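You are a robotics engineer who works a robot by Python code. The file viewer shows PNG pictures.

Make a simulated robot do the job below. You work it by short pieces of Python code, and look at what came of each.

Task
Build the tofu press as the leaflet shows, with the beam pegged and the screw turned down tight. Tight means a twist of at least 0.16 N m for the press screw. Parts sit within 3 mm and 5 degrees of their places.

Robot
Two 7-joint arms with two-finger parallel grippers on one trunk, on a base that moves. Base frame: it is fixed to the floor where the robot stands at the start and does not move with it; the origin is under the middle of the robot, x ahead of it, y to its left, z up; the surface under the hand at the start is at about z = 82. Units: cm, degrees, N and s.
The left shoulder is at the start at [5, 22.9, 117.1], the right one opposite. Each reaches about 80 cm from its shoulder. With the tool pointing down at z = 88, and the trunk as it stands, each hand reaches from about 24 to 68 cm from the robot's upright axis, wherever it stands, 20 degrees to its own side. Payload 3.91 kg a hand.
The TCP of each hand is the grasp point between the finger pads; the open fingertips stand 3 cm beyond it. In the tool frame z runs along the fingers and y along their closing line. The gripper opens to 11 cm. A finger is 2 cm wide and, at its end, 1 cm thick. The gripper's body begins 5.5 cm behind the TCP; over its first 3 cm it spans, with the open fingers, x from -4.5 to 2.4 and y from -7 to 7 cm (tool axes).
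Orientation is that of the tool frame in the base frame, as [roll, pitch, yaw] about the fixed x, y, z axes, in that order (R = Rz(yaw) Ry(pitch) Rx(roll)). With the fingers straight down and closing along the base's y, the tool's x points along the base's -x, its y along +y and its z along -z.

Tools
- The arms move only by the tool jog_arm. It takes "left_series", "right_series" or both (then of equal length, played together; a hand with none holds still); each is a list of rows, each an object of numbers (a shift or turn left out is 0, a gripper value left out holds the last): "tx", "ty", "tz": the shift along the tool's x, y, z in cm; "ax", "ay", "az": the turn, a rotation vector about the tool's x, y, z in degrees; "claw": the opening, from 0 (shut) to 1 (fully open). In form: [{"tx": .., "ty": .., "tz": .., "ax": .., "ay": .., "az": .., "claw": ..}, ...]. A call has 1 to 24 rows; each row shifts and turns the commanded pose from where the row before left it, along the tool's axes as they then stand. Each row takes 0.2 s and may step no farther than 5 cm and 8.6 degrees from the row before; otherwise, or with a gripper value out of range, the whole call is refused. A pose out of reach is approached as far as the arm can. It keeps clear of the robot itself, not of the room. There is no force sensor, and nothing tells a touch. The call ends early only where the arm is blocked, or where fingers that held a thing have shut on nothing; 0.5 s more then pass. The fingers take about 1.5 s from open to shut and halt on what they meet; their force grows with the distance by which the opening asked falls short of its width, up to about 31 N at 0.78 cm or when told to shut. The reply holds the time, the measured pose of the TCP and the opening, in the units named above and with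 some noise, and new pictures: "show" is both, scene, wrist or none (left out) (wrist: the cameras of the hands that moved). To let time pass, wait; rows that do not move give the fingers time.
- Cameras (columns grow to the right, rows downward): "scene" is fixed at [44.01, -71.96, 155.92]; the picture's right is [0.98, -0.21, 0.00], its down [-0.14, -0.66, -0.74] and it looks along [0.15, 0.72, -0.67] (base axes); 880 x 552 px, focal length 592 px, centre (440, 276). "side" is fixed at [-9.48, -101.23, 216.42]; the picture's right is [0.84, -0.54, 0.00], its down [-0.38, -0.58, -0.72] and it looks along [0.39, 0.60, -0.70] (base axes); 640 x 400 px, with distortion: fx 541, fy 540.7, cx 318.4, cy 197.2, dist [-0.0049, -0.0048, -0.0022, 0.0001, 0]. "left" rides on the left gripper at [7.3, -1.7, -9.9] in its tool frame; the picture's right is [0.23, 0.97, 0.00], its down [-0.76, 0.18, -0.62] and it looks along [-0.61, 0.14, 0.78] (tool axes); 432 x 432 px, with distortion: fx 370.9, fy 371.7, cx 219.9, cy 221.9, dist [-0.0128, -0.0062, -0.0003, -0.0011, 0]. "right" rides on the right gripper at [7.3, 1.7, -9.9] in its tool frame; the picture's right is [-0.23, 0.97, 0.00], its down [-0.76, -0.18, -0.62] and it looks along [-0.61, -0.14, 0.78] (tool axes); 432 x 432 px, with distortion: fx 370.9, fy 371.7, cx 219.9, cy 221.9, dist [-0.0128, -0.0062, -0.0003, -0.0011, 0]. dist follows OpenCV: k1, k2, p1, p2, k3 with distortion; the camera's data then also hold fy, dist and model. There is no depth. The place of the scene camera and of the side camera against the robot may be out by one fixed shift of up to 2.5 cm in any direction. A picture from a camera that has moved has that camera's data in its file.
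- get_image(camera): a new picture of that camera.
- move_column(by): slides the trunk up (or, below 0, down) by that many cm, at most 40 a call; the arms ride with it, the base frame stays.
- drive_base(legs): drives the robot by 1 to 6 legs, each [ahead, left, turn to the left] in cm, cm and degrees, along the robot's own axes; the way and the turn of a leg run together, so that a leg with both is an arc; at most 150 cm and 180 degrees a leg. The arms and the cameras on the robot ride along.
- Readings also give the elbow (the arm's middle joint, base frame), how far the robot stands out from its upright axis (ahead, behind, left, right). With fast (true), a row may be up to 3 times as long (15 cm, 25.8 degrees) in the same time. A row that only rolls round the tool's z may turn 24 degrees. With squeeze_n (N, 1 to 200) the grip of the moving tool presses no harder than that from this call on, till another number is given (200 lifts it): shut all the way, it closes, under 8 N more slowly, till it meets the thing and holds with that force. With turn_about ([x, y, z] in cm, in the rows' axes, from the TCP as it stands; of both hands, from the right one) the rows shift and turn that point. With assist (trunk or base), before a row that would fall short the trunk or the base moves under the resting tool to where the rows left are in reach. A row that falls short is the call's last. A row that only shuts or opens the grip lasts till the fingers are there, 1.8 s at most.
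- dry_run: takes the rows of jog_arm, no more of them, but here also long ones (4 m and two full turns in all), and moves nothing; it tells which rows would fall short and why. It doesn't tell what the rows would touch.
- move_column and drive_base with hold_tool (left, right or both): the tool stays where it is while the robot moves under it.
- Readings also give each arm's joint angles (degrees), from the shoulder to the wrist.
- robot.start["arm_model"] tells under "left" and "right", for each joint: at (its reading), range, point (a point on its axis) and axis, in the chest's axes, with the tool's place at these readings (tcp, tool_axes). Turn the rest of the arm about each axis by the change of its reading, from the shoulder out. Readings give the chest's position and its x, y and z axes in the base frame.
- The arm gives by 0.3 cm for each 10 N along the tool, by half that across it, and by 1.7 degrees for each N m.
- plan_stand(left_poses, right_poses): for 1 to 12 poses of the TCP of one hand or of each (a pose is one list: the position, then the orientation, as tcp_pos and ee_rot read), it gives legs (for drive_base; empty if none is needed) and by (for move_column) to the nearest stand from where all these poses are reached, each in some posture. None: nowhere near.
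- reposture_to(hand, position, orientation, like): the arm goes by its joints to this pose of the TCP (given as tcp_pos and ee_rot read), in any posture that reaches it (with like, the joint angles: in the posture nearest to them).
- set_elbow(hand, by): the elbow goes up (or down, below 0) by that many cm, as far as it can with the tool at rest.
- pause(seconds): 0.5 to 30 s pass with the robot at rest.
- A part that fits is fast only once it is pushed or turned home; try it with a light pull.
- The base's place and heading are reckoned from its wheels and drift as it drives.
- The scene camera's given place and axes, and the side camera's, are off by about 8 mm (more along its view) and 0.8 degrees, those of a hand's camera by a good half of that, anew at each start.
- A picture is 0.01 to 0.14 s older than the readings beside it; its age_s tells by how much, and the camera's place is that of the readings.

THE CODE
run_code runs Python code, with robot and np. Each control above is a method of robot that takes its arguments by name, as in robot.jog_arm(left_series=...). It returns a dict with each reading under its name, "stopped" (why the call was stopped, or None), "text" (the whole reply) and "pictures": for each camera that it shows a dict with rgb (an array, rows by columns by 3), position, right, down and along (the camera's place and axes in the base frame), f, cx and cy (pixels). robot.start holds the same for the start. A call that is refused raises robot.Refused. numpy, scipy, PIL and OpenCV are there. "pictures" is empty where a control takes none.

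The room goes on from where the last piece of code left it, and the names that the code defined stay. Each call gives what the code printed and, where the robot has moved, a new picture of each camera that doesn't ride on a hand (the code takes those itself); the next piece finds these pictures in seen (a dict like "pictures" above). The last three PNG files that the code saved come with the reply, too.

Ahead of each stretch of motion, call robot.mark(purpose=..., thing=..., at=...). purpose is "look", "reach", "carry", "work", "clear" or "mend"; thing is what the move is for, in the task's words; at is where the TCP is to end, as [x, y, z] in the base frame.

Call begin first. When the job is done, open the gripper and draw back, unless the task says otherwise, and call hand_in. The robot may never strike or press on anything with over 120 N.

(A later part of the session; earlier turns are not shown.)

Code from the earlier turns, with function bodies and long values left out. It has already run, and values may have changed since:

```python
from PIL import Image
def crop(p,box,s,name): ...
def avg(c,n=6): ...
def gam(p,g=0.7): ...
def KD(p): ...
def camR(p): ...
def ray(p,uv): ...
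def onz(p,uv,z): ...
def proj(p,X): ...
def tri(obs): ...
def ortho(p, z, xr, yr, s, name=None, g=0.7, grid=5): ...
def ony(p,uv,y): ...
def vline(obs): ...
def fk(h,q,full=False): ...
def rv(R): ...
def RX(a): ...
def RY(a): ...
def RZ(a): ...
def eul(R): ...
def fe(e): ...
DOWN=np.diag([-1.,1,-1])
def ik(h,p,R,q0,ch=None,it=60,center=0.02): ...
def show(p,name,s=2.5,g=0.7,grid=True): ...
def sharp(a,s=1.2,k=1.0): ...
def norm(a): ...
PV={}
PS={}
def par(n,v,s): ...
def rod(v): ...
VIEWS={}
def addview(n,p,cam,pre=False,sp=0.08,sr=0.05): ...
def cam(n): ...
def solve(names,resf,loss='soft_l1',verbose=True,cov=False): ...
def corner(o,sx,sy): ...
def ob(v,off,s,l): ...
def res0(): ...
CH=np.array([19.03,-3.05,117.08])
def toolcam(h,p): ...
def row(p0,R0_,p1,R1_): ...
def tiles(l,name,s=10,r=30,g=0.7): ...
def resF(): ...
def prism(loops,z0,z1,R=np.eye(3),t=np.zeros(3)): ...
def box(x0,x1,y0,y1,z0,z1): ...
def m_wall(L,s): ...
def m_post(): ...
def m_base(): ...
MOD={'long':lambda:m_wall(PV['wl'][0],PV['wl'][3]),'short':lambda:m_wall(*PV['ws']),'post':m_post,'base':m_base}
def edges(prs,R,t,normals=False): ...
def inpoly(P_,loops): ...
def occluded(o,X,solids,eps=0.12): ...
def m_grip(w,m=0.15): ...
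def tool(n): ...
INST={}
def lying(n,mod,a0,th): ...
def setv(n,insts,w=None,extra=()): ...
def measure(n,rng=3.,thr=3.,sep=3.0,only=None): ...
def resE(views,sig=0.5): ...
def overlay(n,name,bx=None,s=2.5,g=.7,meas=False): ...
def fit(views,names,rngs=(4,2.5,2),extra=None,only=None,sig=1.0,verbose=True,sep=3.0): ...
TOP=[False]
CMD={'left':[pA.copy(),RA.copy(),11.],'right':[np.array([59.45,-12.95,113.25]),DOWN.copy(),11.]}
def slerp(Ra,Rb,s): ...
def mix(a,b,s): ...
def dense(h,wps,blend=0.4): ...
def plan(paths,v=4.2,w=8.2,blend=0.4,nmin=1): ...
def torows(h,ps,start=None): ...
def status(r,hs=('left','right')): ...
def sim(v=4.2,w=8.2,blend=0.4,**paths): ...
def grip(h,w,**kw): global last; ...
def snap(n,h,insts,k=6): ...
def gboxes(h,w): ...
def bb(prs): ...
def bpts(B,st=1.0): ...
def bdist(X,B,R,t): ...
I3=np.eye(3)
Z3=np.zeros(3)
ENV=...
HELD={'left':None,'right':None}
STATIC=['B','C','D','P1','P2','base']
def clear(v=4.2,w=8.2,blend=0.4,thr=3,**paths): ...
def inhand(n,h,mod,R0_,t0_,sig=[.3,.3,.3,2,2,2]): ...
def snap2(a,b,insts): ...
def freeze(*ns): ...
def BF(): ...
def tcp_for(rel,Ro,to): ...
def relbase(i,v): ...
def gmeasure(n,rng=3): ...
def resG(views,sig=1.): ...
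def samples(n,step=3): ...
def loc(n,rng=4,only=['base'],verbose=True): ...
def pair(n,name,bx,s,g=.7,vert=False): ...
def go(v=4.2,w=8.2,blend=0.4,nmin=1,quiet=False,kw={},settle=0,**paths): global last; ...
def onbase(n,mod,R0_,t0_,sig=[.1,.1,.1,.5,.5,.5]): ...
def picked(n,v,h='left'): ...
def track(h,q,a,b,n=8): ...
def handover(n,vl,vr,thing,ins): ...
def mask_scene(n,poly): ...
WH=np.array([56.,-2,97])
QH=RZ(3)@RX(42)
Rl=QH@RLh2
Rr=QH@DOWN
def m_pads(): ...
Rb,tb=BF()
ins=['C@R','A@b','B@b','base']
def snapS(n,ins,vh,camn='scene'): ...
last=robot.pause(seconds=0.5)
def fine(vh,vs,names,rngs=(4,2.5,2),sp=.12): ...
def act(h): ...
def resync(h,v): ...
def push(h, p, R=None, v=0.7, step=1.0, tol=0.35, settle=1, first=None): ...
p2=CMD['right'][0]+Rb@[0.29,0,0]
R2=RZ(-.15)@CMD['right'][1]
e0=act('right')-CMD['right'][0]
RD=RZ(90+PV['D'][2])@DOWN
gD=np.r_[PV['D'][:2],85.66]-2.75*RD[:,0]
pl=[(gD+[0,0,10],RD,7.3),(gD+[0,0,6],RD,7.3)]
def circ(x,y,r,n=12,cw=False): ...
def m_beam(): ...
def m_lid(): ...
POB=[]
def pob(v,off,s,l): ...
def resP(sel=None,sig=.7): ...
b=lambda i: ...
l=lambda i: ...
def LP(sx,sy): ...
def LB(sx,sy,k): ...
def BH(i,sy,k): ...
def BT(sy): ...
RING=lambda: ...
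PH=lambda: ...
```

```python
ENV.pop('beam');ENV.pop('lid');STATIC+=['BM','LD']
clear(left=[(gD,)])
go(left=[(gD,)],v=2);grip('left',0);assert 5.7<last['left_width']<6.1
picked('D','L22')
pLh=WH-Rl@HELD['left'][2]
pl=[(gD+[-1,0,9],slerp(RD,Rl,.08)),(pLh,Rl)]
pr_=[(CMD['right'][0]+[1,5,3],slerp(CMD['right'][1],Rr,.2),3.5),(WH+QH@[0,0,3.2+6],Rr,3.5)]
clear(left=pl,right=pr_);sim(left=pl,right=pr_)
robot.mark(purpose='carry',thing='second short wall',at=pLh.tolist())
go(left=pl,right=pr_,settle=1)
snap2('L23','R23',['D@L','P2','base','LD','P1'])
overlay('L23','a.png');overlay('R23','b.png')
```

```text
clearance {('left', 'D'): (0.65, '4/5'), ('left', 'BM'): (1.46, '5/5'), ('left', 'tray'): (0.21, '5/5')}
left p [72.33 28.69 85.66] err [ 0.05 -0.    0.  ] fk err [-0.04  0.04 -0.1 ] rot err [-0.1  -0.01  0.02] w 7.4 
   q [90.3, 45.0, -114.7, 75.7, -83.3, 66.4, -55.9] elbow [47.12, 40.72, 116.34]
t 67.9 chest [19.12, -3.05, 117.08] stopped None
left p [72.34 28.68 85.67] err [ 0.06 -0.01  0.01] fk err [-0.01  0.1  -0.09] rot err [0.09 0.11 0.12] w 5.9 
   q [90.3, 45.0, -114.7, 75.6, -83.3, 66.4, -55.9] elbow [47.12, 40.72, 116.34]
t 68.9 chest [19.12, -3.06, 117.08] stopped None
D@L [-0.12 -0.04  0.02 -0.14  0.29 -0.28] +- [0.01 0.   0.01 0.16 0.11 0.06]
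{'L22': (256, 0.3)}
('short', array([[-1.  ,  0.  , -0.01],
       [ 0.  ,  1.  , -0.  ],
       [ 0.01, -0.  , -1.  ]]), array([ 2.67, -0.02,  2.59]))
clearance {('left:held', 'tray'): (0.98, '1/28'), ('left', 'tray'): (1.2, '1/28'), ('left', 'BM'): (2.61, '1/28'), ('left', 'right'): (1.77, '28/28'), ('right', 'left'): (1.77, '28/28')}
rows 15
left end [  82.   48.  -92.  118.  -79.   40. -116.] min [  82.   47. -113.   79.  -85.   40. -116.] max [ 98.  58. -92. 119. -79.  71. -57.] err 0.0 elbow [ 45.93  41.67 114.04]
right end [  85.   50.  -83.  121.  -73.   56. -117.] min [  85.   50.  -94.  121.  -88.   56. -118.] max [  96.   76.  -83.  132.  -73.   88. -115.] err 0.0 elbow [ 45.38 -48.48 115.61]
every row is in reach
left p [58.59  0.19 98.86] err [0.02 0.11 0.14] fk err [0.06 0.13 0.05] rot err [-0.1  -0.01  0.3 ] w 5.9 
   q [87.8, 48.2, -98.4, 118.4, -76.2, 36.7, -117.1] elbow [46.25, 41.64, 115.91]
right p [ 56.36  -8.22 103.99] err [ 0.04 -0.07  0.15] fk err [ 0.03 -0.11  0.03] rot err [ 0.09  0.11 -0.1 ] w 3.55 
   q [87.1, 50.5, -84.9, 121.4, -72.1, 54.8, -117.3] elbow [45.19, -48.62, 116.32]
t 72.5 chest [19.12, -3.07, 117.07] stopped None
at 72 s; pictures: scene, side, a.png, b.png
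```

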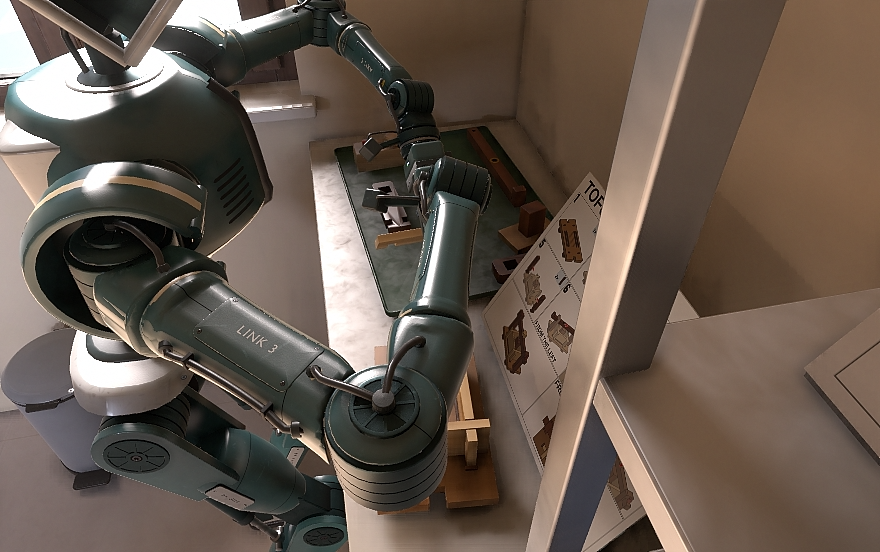

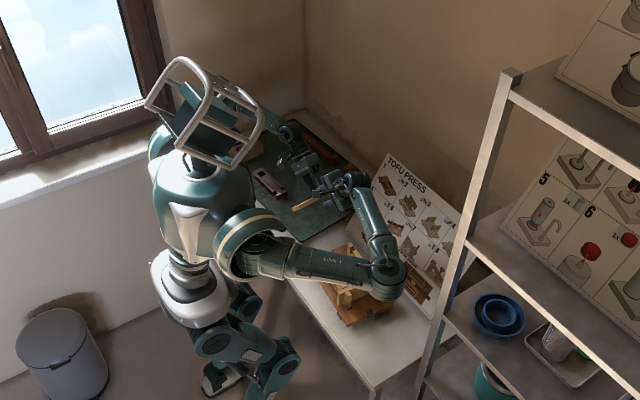

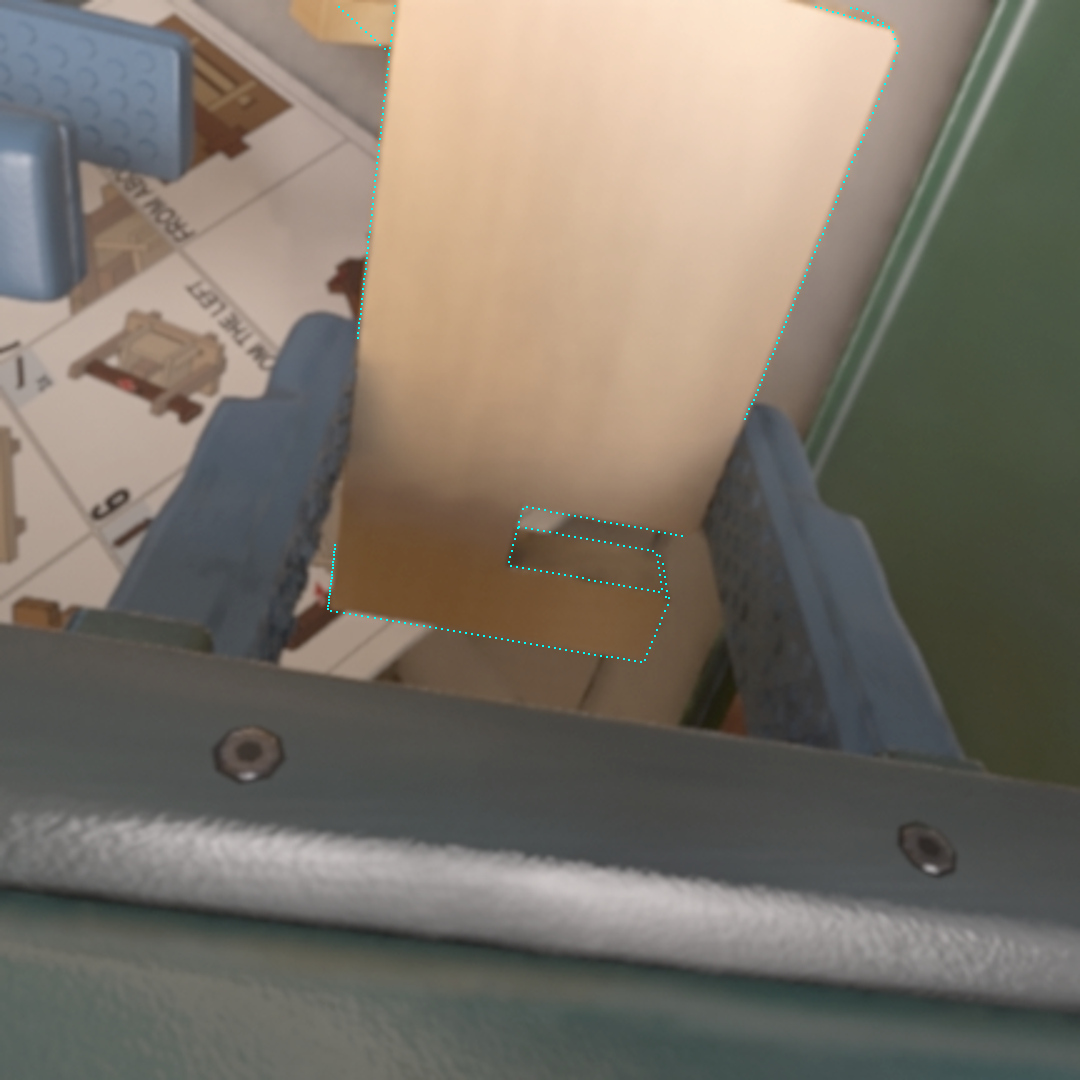

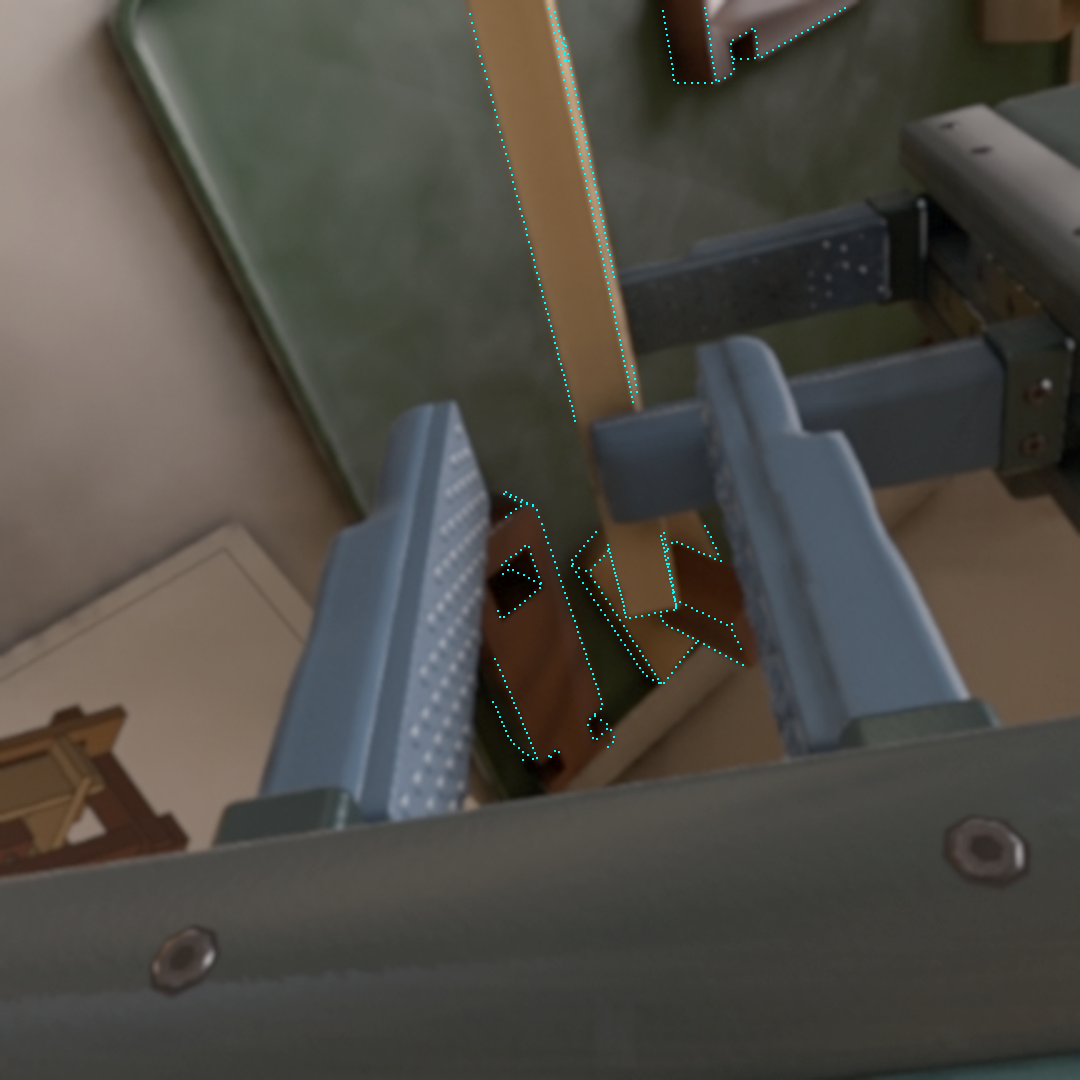

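```python
handover('D','L23','R23','second short wall',['P2','base','LD','P1'])
VIEWS['L23b']['insts']=['D@L','pads@R'];VIEWS['L23b']['extra']=[];overlay('L23b','a.png',(100,0,380,270),2.8)
R1_=Rb@DOWN;p1=tb+Rb@[0.05,6.1,3+6+.6]-R1_@HELD['right'][2]
pr_=[(CMD['right'][0]+Rl[:,2]*3,Rr),(p1+[0,1,2.5],R1_),(p1,R1_)]
clear(right=pr_)
robot.mark(purpose='carry',thing='second short wall',at=(p1-[0,0,6.6]).tolist())
go(right=pr_,v=3,settle=1)
ins=['D@R','A@b','B@b','C@b','base']
snap2('L24','R24',ins);snapS('S24',ins,'R24')
print(relbase('D@R','R24'))
overlay('R24','b.png');pair('S24','c.png',(360,310,500,480),5)
```

```text
wall in right tool [-0.1   0.13  9.37]
right p [56.18 -3.87 99.35] err [-0.02  0.06  0.01] fk err [-0.01  0.04  0.06] rot err [ 0.2   0.01 -0.1 ] w 3.1 
   q [84.1, 42.4, -90.4, 119.2, -81.4, 48.2, -111.8] elbow [48.11, -45.49, 114.61]
t 73.7 chest [19.12, -3.06, 117.05] stopped None
right p [56.18 -3.87 99.33] err [-0.02  0.06 -0.01] fk err [0.02 0.03 0.06] rot err [ 0.09  0.11 -0.  ] w 1.1 
   q [84.1, 42.4, -90.4, 119.2, -81.5, 48.2, -111.8] elbow [48.11, -45.49, 114.61]
t 74.4 chest [19.12, -3.06, 117.05] stopped None
[-0.09 -0.01  3.21] [-0.21  0.3  -0.22]
left p [58.78  0.24 98.75] err [0.21 0.16 0.03] fk err [0.12 0.16 0.14] rot err [-0.01  0.1   0.4 ] w 7.37 
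   q [87.9, 48.2, -98.3, 118.3, -76.0, 36.9, -117.1] elbow [46.25, 41.64, 115.91]
t 75.0 chest [19.12, -3.06, 117.05] stopped None
clearance {('right:held', 'left'): (0.55, '1/14'), ('right', 'left'): (0.48, '1/14'), ('right:held', 'A@b'): (0.6, '14/14'), ('right:held', 'B@b'): (0.6, '14/14')}
right p [ 52.95 -20.32  98.15] err [-0.09 -0.05  0.14] fk err [-0.1  -0.01  0.16] rot err [ 0.04  0.3  -0.15] w 1.1 
   q [99.8, 51.5, -100.6, 129.8, -87.0, 83.9, -95.6] elbow [44.81, -49.12, 120.22]
t 77.0 chest [19.11, -3.07, 117.13] stopped None
(array([-0.07,  6.1 ,  9.77]), array([-0.11,  0.08, -0.04]))
at 77 s; pictures: scene, side, a.png, b.png, c.png
```

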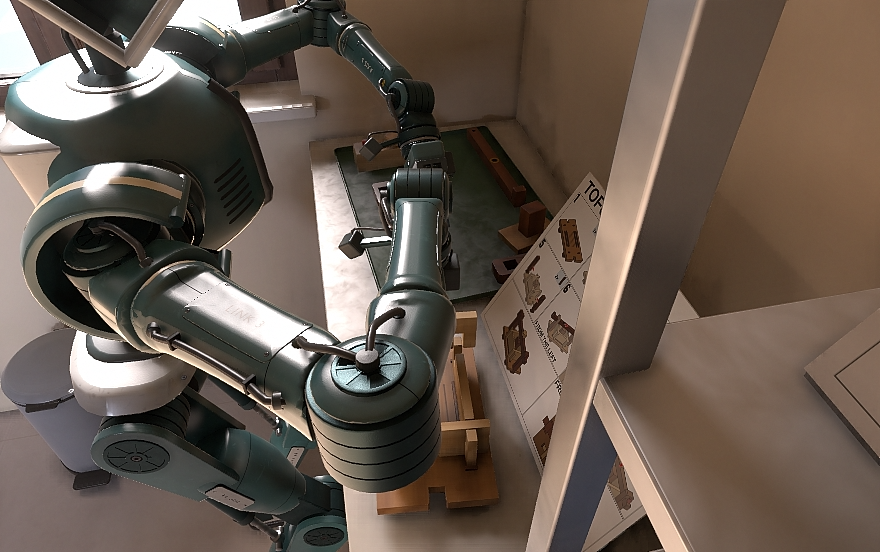

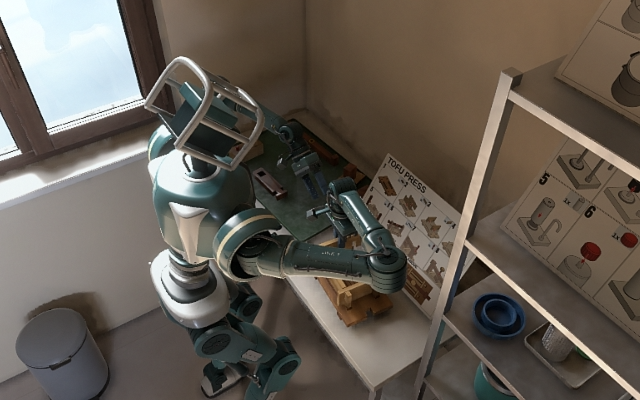

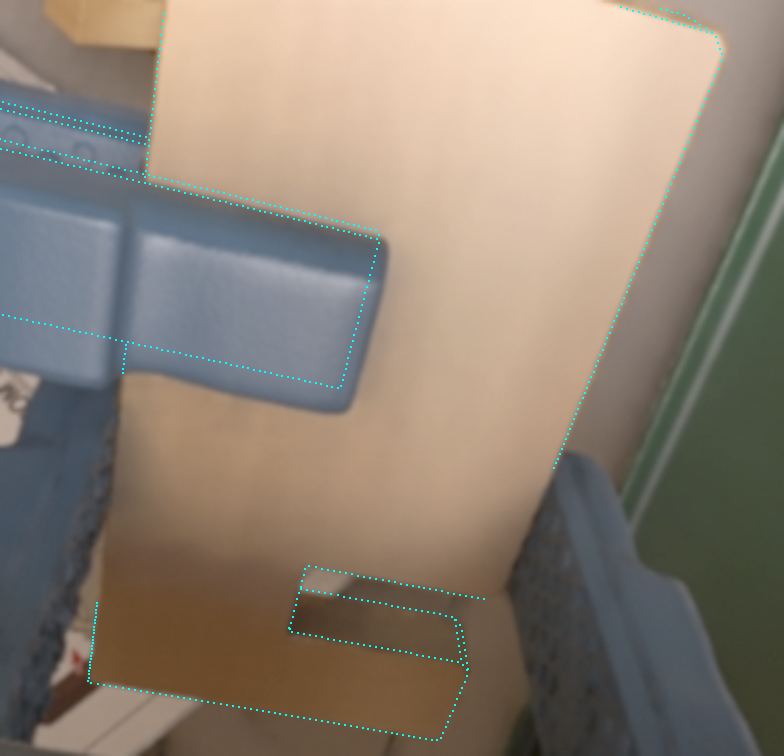

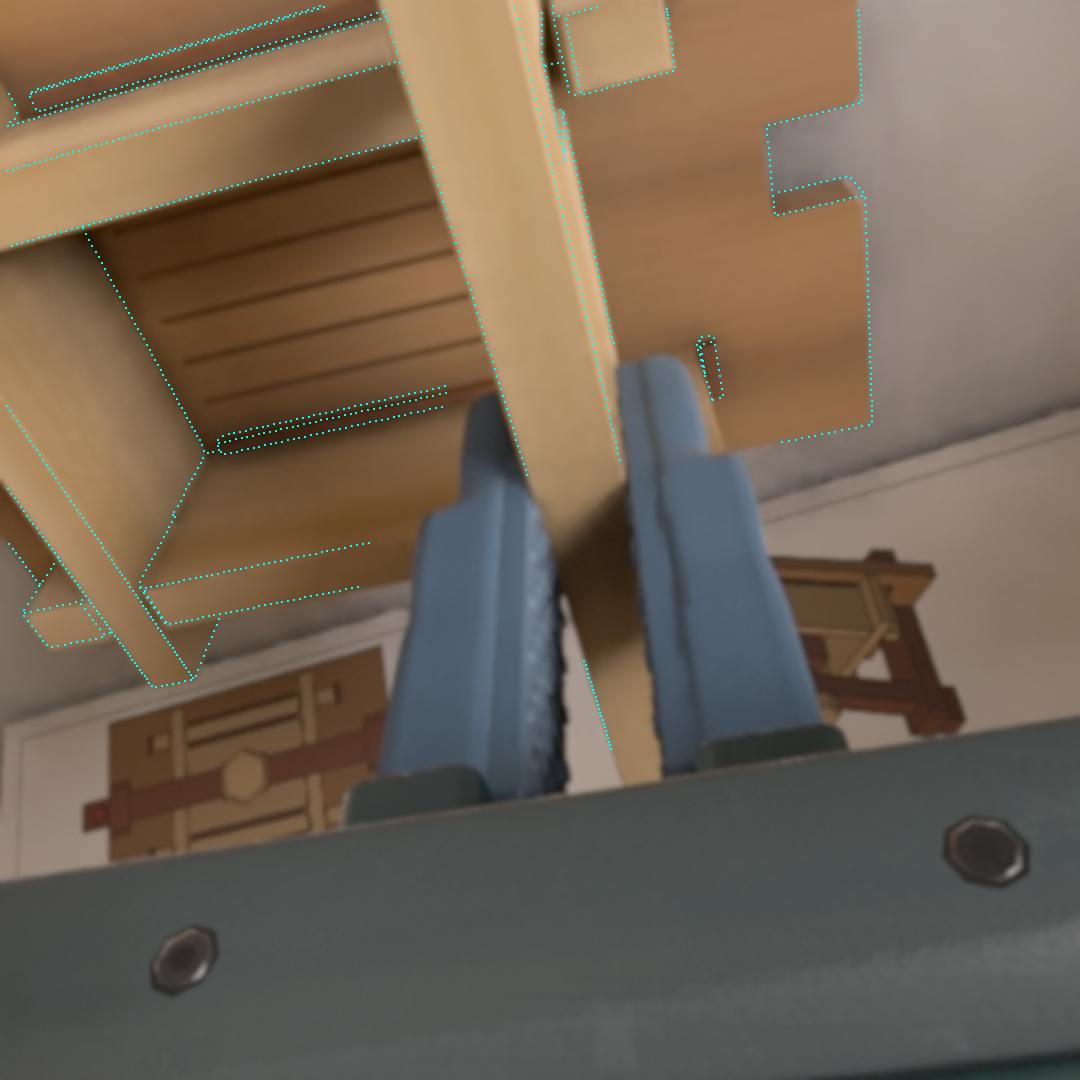

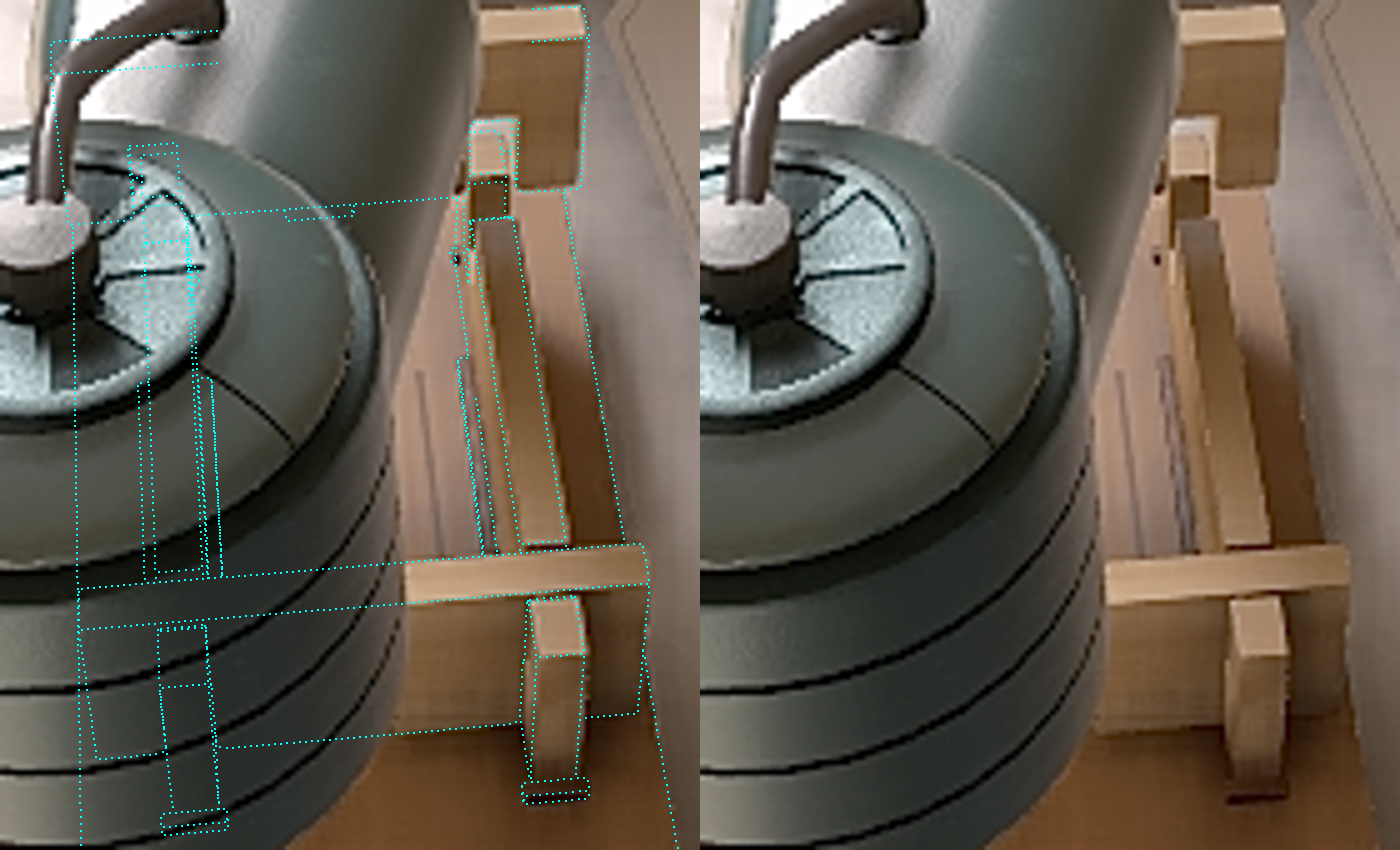

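```python
mask_scene('S24',[(300,280),(458,280),(457,345),(441,380),(443,455),(415,490),(300,500)])
fine(['R24'],['S24'],['D@R','A@b','B@b','C@b']);t,a=relbase('D@R','R24');print(t,a)
def slotmid(sy):
    o=[]
    for n in('A@b','B@b'):
        R,t=INST[n][1](None);c=[Rb.T@(t+R@[s*6.1,0,0]-tb) for s in(-1,1)];o.append(max(c,key=lambda x:x[1]*sy))
    print(o);return np.mean(o,0)
d=slotmid(1)-t;print(d)
assert np.abs(d[:2]).max()<.35
p2=CMD['right'][0]+Rb@[d[0]*.8,d[1],0];R2=RZ(-a[2])@CMD['right'][1];pe=p2+[0,0,d[2]-.02]
robot.mark(purpose='carry',thing='second short wall',at=pe.tolist())
e0=act('right')-CMD['right'][0]
go(right=[(p2-[0,0,.3],R2),(p2-[0,0,1.5],R2)],v=.6,settle=1)
if (act('right')-CMD['right'][0]-e0)[2]<.3: push('right',pe,step=2.9,v=1.0)
snap('R25','right',ins);snapS('S25',ins,'R25');fine(['R25'],[],[]);print(relbase('D@R','R25'))
overlay('R25','b.png');pair('S25','c.png',(420,330,500,480),6)
```

```text
v_R24 [-0.05  0.04  0.03  0.04 -0.01 -0.07] +- [0.02 0.02 0.02 0.04 0.05 0.03]
D@R [ 0.01 -0.02  0.09 -0.39 -0.34 -0.15] +- [0.03 0.01 0.03 0.08 0.24 0.06]
A@b [0.03 0.03 0.   0.   0.   0.24] +- [0.01 0.01 0.   0.02 0.02 0.07]
B@b [ 0.03  0.02 -0.    0.   -0.   -0.07] +- [0.01 0.03 0.   0.02 0.02 0.13]
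C@b [ 0.04 -0.   -0.   -0.    0.    0.15] +- [0.02 0.01 0.   0.02 0.02 0.13]
{'R24': (844, 0.35), 'S24': (255, 0.34)}
[-0.13  6.12  9.7 ] [ 0.32 -0.27  0.04]
[array([-4.59,  6.13,  3.  ]), array([4.63, 6.12, 3.  ])]
[ 0.15 -0.   -6.7 ]
right p [ 53.3  -20.33  96.72] err [ 0.14 -0.05  0.21] fk err [-0.02  0.03  0.2 ] rot err [ 0.02  0.2  -0.12] w 1.1 
   q [97.9, 51.2, -101.7, 129.3, -89.5, 82.6, -95.5] elbow [44.75, -48.75, 119.66]
t 78.1 chest [19.12, -3.06, 117.13] stopped None
2.9 lag -0.05 [-0.05 -0.08 -0.05] [ 0.04  0.3  -0.12]
5.22 lag -0.21 [ 0.03 -0.04 -0.21] [ 0.12  0.19 -0.12]
v_R25 [-0.07  0.03  0.12  0.09 -0.07 -0.02] +- [0.01 0.01 0.01 0.03 0.03 0.02]
{'R25': (688, 0.5)}
(array([0.08, 6.11, 2.93]), array([ 0.57, -0.26,  0.08]))
at 81 s; pictures: scene, side, b.png, c.png
```

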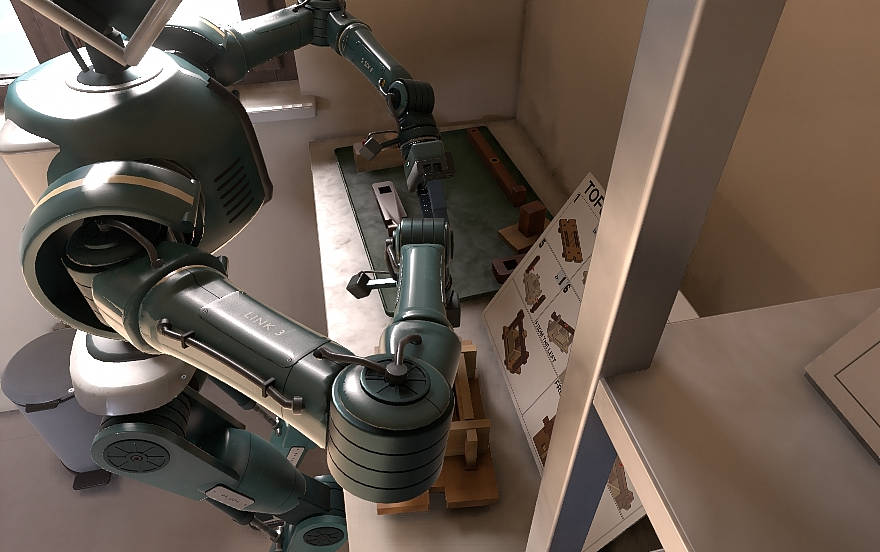

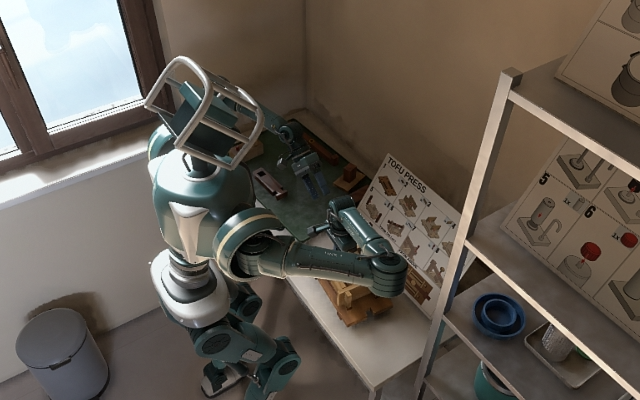

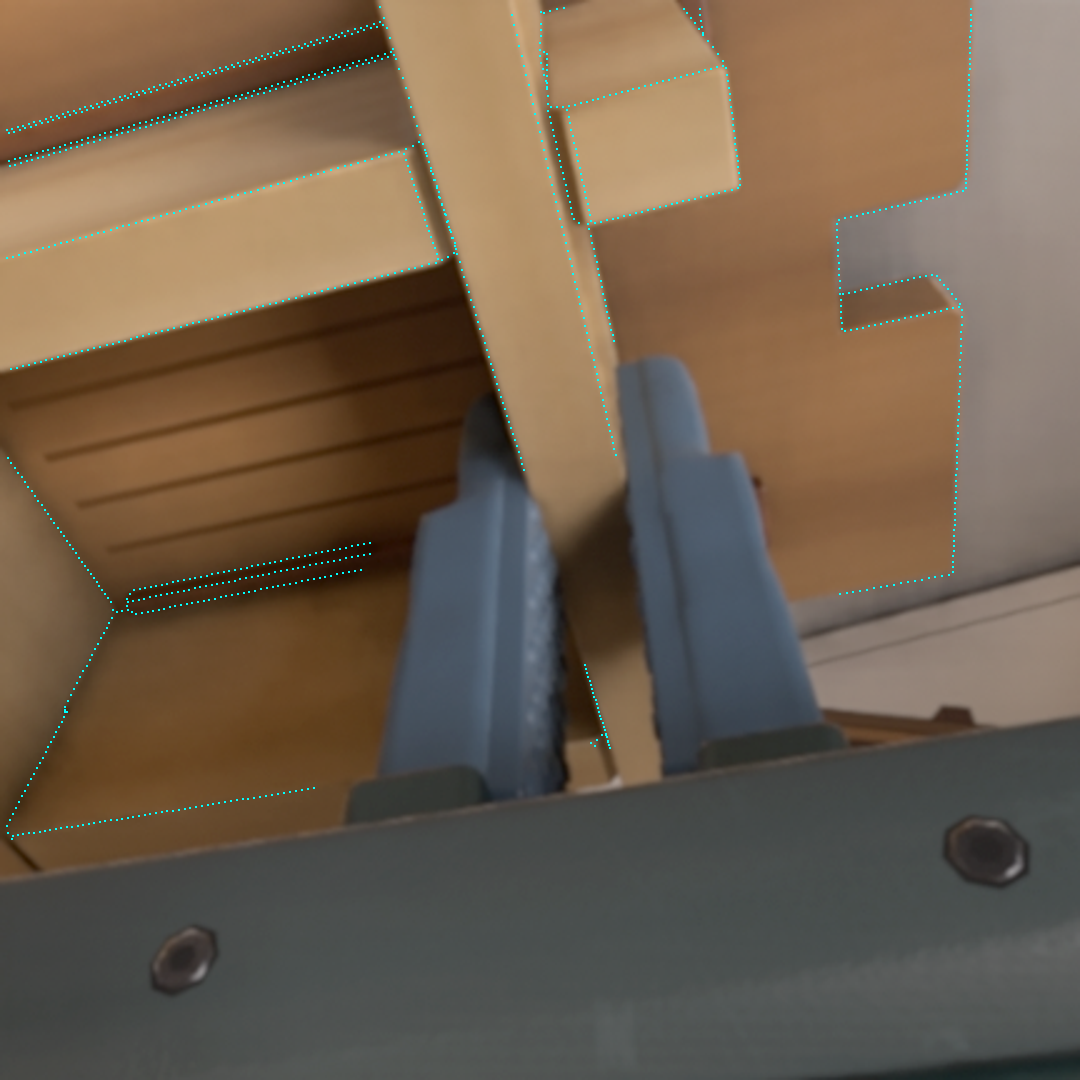

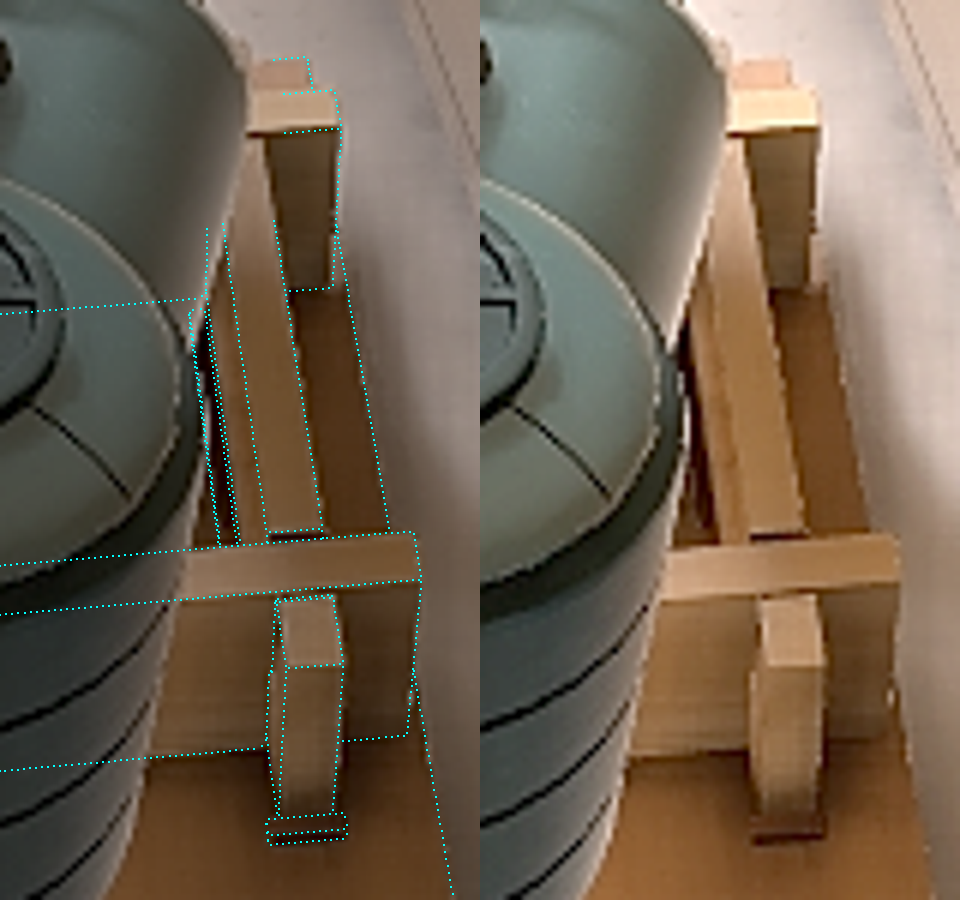

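```python
robot.mark(purpose='work',thing='second short wall',at=(CMD['right'][0]-[0,0,.2]).tolist())
push('right',CMD['right'][0]+[0,0,-.2],v=.3)
onbase('D@b','short',np.round(Rb.T@INST['D@R'][1]('R25')[0]),[0,6.1,3],[.1,.1,.005,.02,.02,.4]);STATIC.append('D@b')
ENV['shelf']=([(52,100,-100,-56,0,200)],I3,Z3)
park=np.array([52,-44.5,108.]);Rpark=RY(-28)@DOWN
robot.mark(purpose='clear',thing='second short wall',at=park.tolist())
grip('right',3.5);HELD['right']=None
pr_=[(CMD['right'][0]+[0,0,9],None,3.6),(park,Rpark,6.4)]
clear(right=pr_);sim(right=pr_)
RLD=RZ(90+PV['LD'][2])@DOWN;gLD=np.r_[PV['LD'][:2],89.6]
pl=[(gLD+[-3,0,11],RLD,6),(gLD+[0,0,7],RLD,6)]
clear(left=pl+[(gLD,)]);sim(left=pl+[(gLD,)])
```

```text
0.2 lag 0.06 [-0.05 -0.    0.06] [ 0.09 -0.11 -0.02]
right p [ 53.14 -20.26  91.1 ] err [-0.02  0.02  0.02] fk err [-0.01  0.   -0.  ] rot err [ 0.09 -0.11 -0.02] w 3.51 
   q [92.0, 50.0, -107.3, 127.8, -98.9, 76.7, -94.4] elbow [45.39, -48.75, 117.61]
t 82.1 chest [19.07, -3.1, 117.24] stopped None
clearance {('right', 'A@b'): (2.98, '1/18'), ('right', 'B@b'): (2.89, '1/18'), ('right', 'D@b'): (1.17, '1/18')}
rows 10
right end [ 111.  107.  -89.  134.  -93.   84. -153.] min [  94.   50. -105.  129.  -96.   79. -153.] max [111. 107. -89. 139. -87.  89. -95.] err 0.0 elbow [ 17.35 -56.18 114.51]
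every row is in reach
clearance {('left', 'LD'): (1.1, '34/34')}
rows 18
left end [  88.   15. -107.   50.  -80.   76.  -38.] min [  88.   15. -107.   50.  -88.   37. -112.] max [102.  48. -99. 118. -77.  82. -33.] err 0.0 elbow [ 54.45  25.96 115.63]
every row is in reach
at 82 s; pictures: scene, side
```

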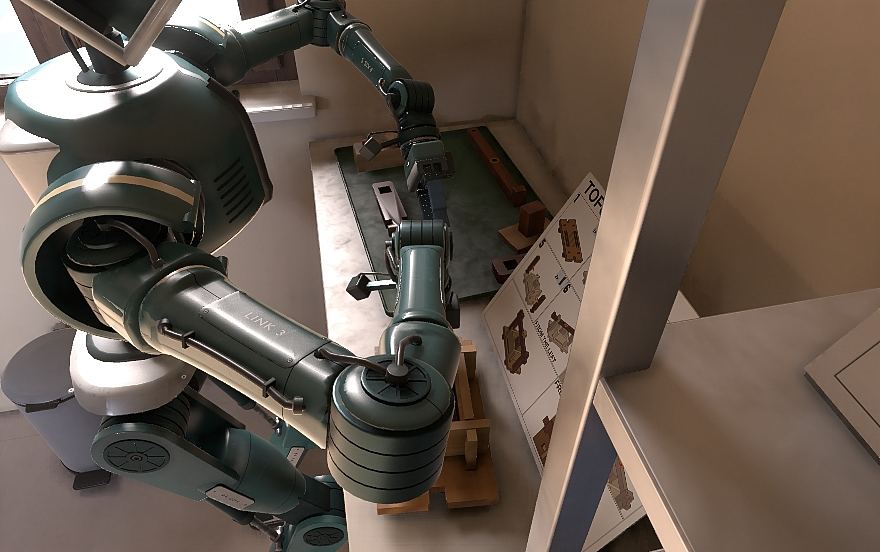

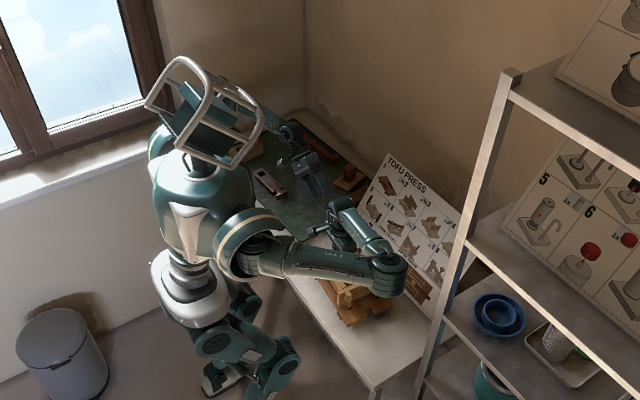

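```python
park=np.array([62,-43.5,105.]);Rpark=RY(-30)@DOWN
pr_=[(CMD['right'][0]+[0,0,9],None,3.6),(park,Rpark,6.0)]
clear(right=pr_);sim(right=pr_)
robot.mark(purpose='clear',thing='second short wall',at=park.tolist())
go(right=pr_)
robot.mark(purpose='reach',thing='lid',at=gLD.tolist())
go(left=pl,settle=1)
BOX=['A@b','B@b','C@b','D@b','base']
snap('L26','left',['LD','BM','P2']);snap('R26','right',BOX,12)
overlay('L26','a.png');Image.fromarray(norm(sharp(VIEWS['R26']['p']['rgb']))[::-1,::-1]).resize((1296,1296),Image.LANCZOS).save('b.png')
```

```text
clearance {('right', 'A@b'): (2.99, '1/17'), ('right', 'B@b'): (2.89, '1/17'), ('right', 'D@b'): (1.17, '1/17')}
rows 10
right end [ 104.   90.  -96.  121. -101.   72. -148.] min [  94.   50. -105.  121. -101.   72. -148.] max [105.  90. -96. 131. -88.  86. -95.] err 0.0 elbow [ 25.93 -56.96 117.37]
every row is in reach
right p [ 61.85 -43.64 105.14] err [-0.15 -0.14  0.14] fk err [-0.14 -0.02  0.04] rot err [-0.09  0.1   0.15] w 6.05 
   q [101.9, 90.4, -93.0, 120.7, -100.9, 71.9, -148.2] elbow [25.68, -56.87, 117.34]
t 84.6 chest [19.07, -3.1, 117.24] stopped None
left p [79.54 11.14 96.61] err [-0.13 -0.04  0.01] fk err [-0.12  0.01  0.04] rot err [-0.32  0.01 -0.06] w 6.09 
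   q [98.1, 15.9, -111.7, 53.8, -71.7, 79.1, -37.8] elbow [53.87, 26.15, 120.66]
t 88.1 chest [19.09, -3.1, 117.22] stopped None
at 88 s; pictures: scene, side, a.png, b.png
```

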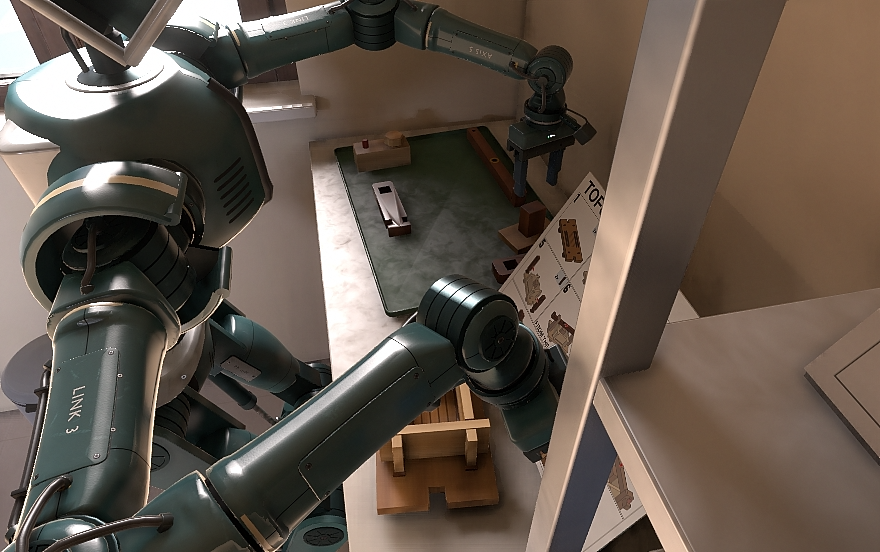

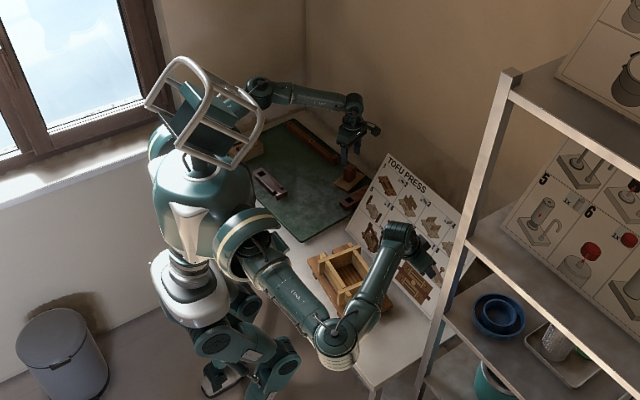

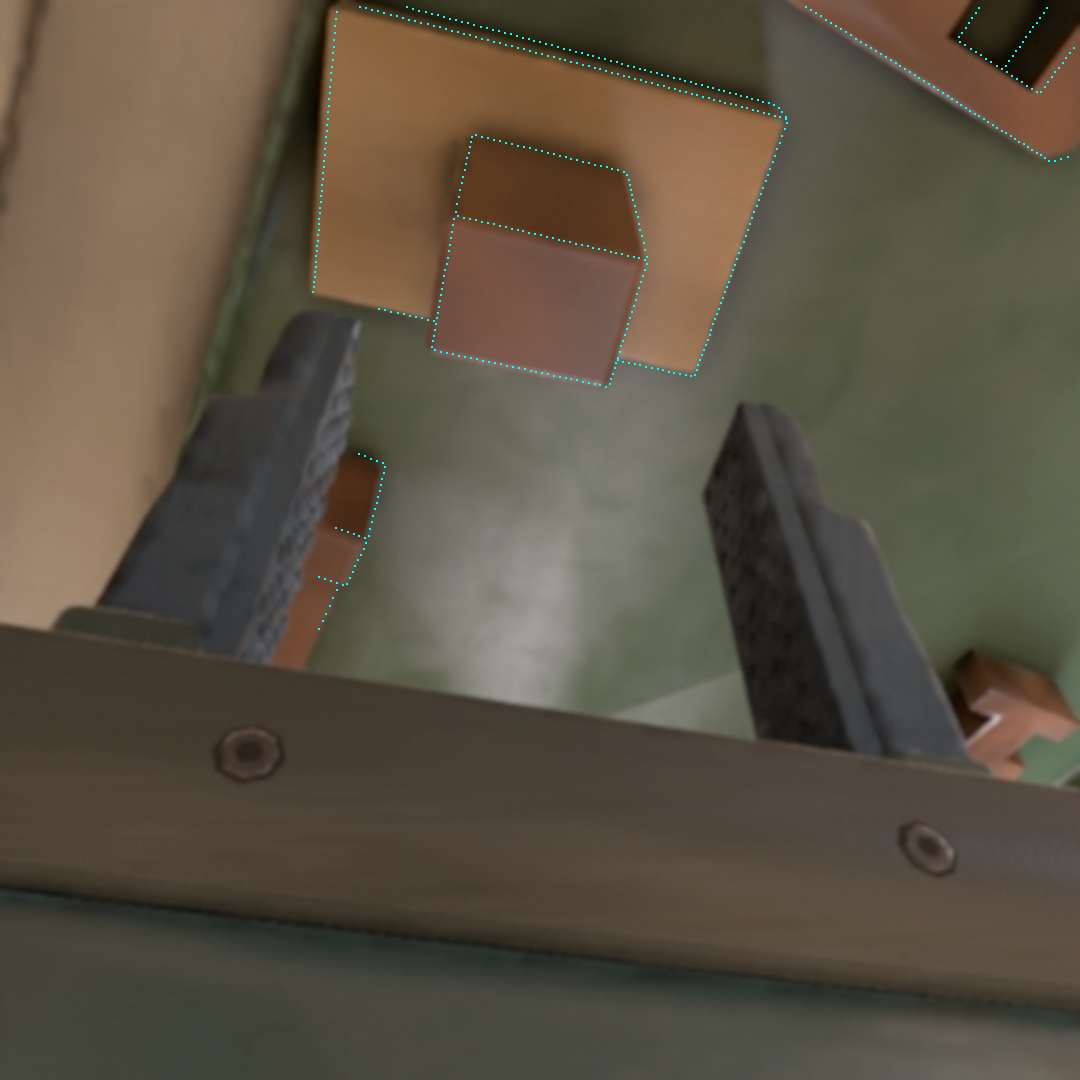

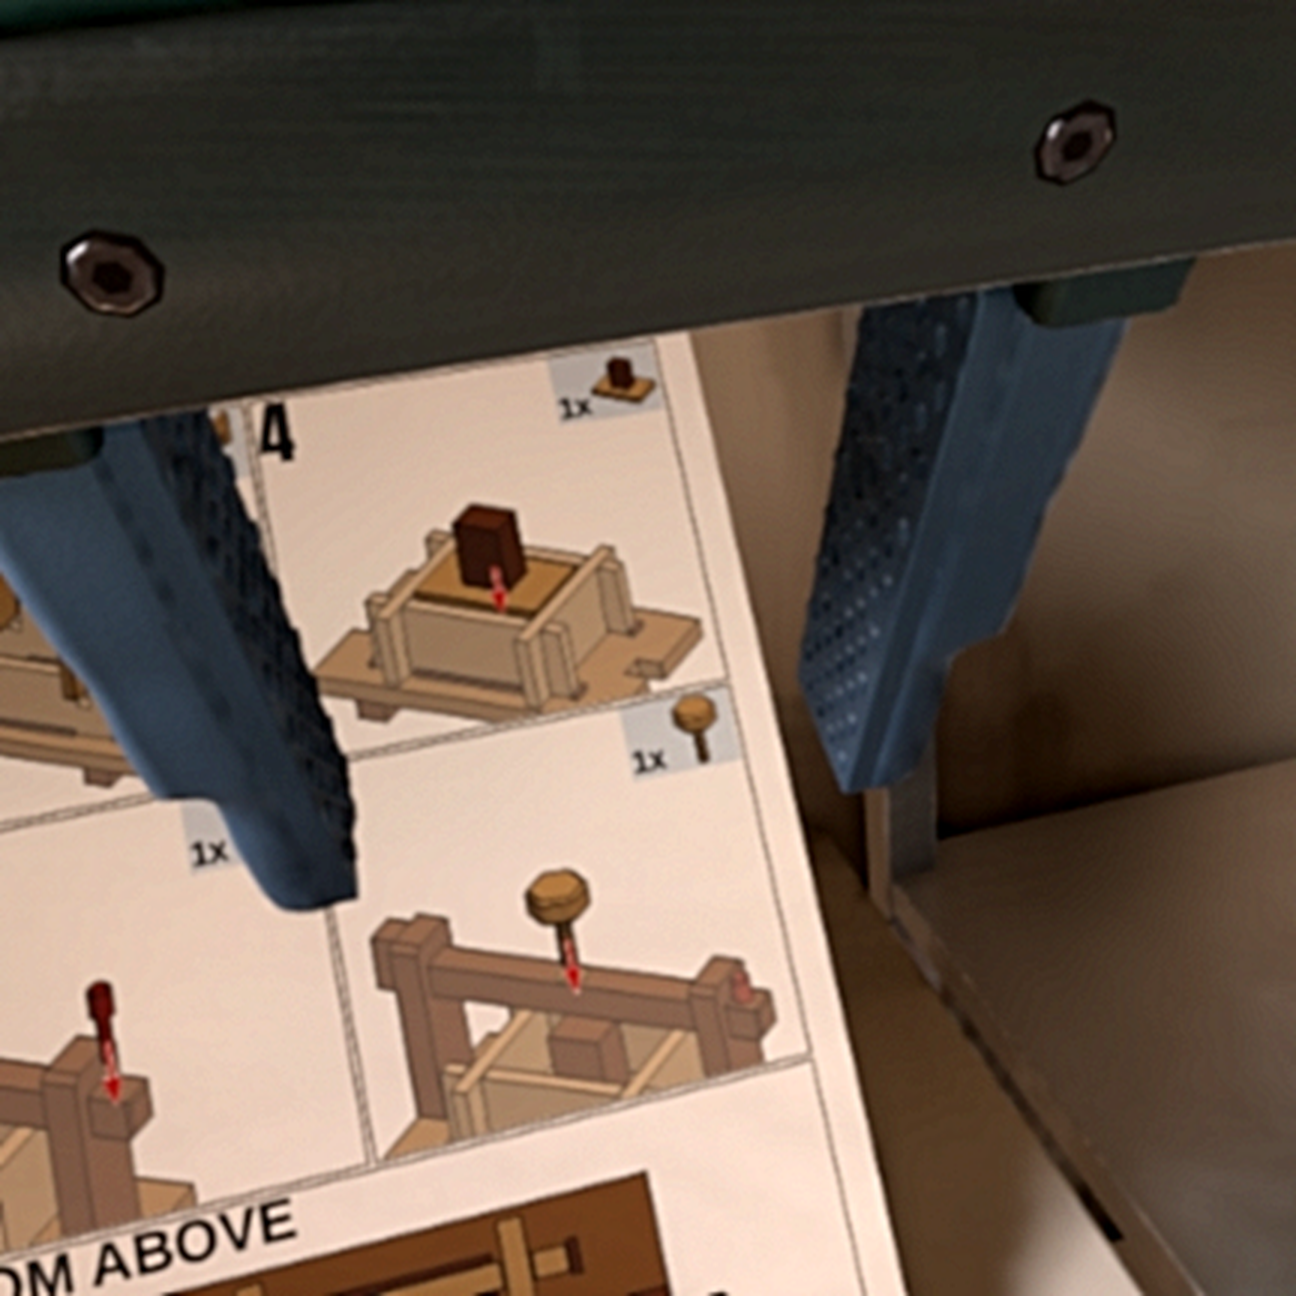

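```python
VIEWS['S0']['extra']=[([box(*ENV['leaflet'][0][0])],*ENV['leaflet'][1:])]
PS['v_L26'][:3]=.08;TOP[0]=True
fit(['L26','S0','L1','R13','L21'],['ld','LD','bm','BM','v_L26','v_L21'],only=['LD','BM','P2','D'],extra=resP);TOP[0]=False
off=CMD['left'][0]-tool('L26')[1];print(off)
RLD=RZ(90+PV['LD'][2])@DOWN;gLD=np.r_[PV['LD'][:2]+off[:2]*.5,PV['zt'][0]+PV['ld'][2]+PV['ld'][5]+.2]
go(left=[(gLD,RLD,5.4)],v=2.2);grip('left',0)
snap('L27','left',['LD']);overlay('L27','a.png')
```

```text
ld [10.71  6.77  1.35  3.95  2.67  5.79] +- [0.03 0.02 0.02 0.02 0.02 0.03]
LD [79.65 11.15 17.86] +- [0.02 0.02 0.09]
bm [ 2.41  2.36 15.34 13.04 14.9   1.55  2.35 13.99] +- [0.01 0.03 0.22 0.13 0.12 0.07 0.06 0.28]
BM [79.5  35.86  4.85] +- [0.02 0.1  0.1 ]
v_L26 [-0.09 -0.09  0.11 -0.04  0.03 -0.14] +- [0.03 0.02 0.04 0.05 0.04 0.04]
v_L21 [-0.08 -0.07 -0.02 -0.    0.02  0.05] +- [0.02 0.02 0.02 0.05 0.05 0.04]
{'L26': (469, 0.23), 'S0': (231, 0.16), 'L1': (310, 0.22), 'R13': (156, 0.55), 'L21': (345, 0.22)}
[ 0.19  0.11 -0.16]
left p [79.67 11.32 89.95] err [-0.08  0.12  0.16] fk err [-0.02  0.06  0.07] rot err [-0.32  0.    0.14] w 5.51 
   q [91.0, 14.2, -112.8, 50.1, -74.1, 73.4, -38.7] elbow [54.63, 25.7, 116.98]
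t 89.5 chest [19.07, -3.09, 117.21] stopped None
left p [79.75 11.3  89.85] err [0.   0.1  0.06] fk err [0.03 0.14 0.07] rot err [-0.32  0.    0.14] w 3.94 
   q [91.0, 14.3, -112.8, 50.1, -74.1, 73.3, -38.7] elbow [54.63, 25.7, 116.98]
t 90.6 chest [19.07, -3.1, 117.21] stopped None
at 91 s; pictures: scene, side, a.png
```

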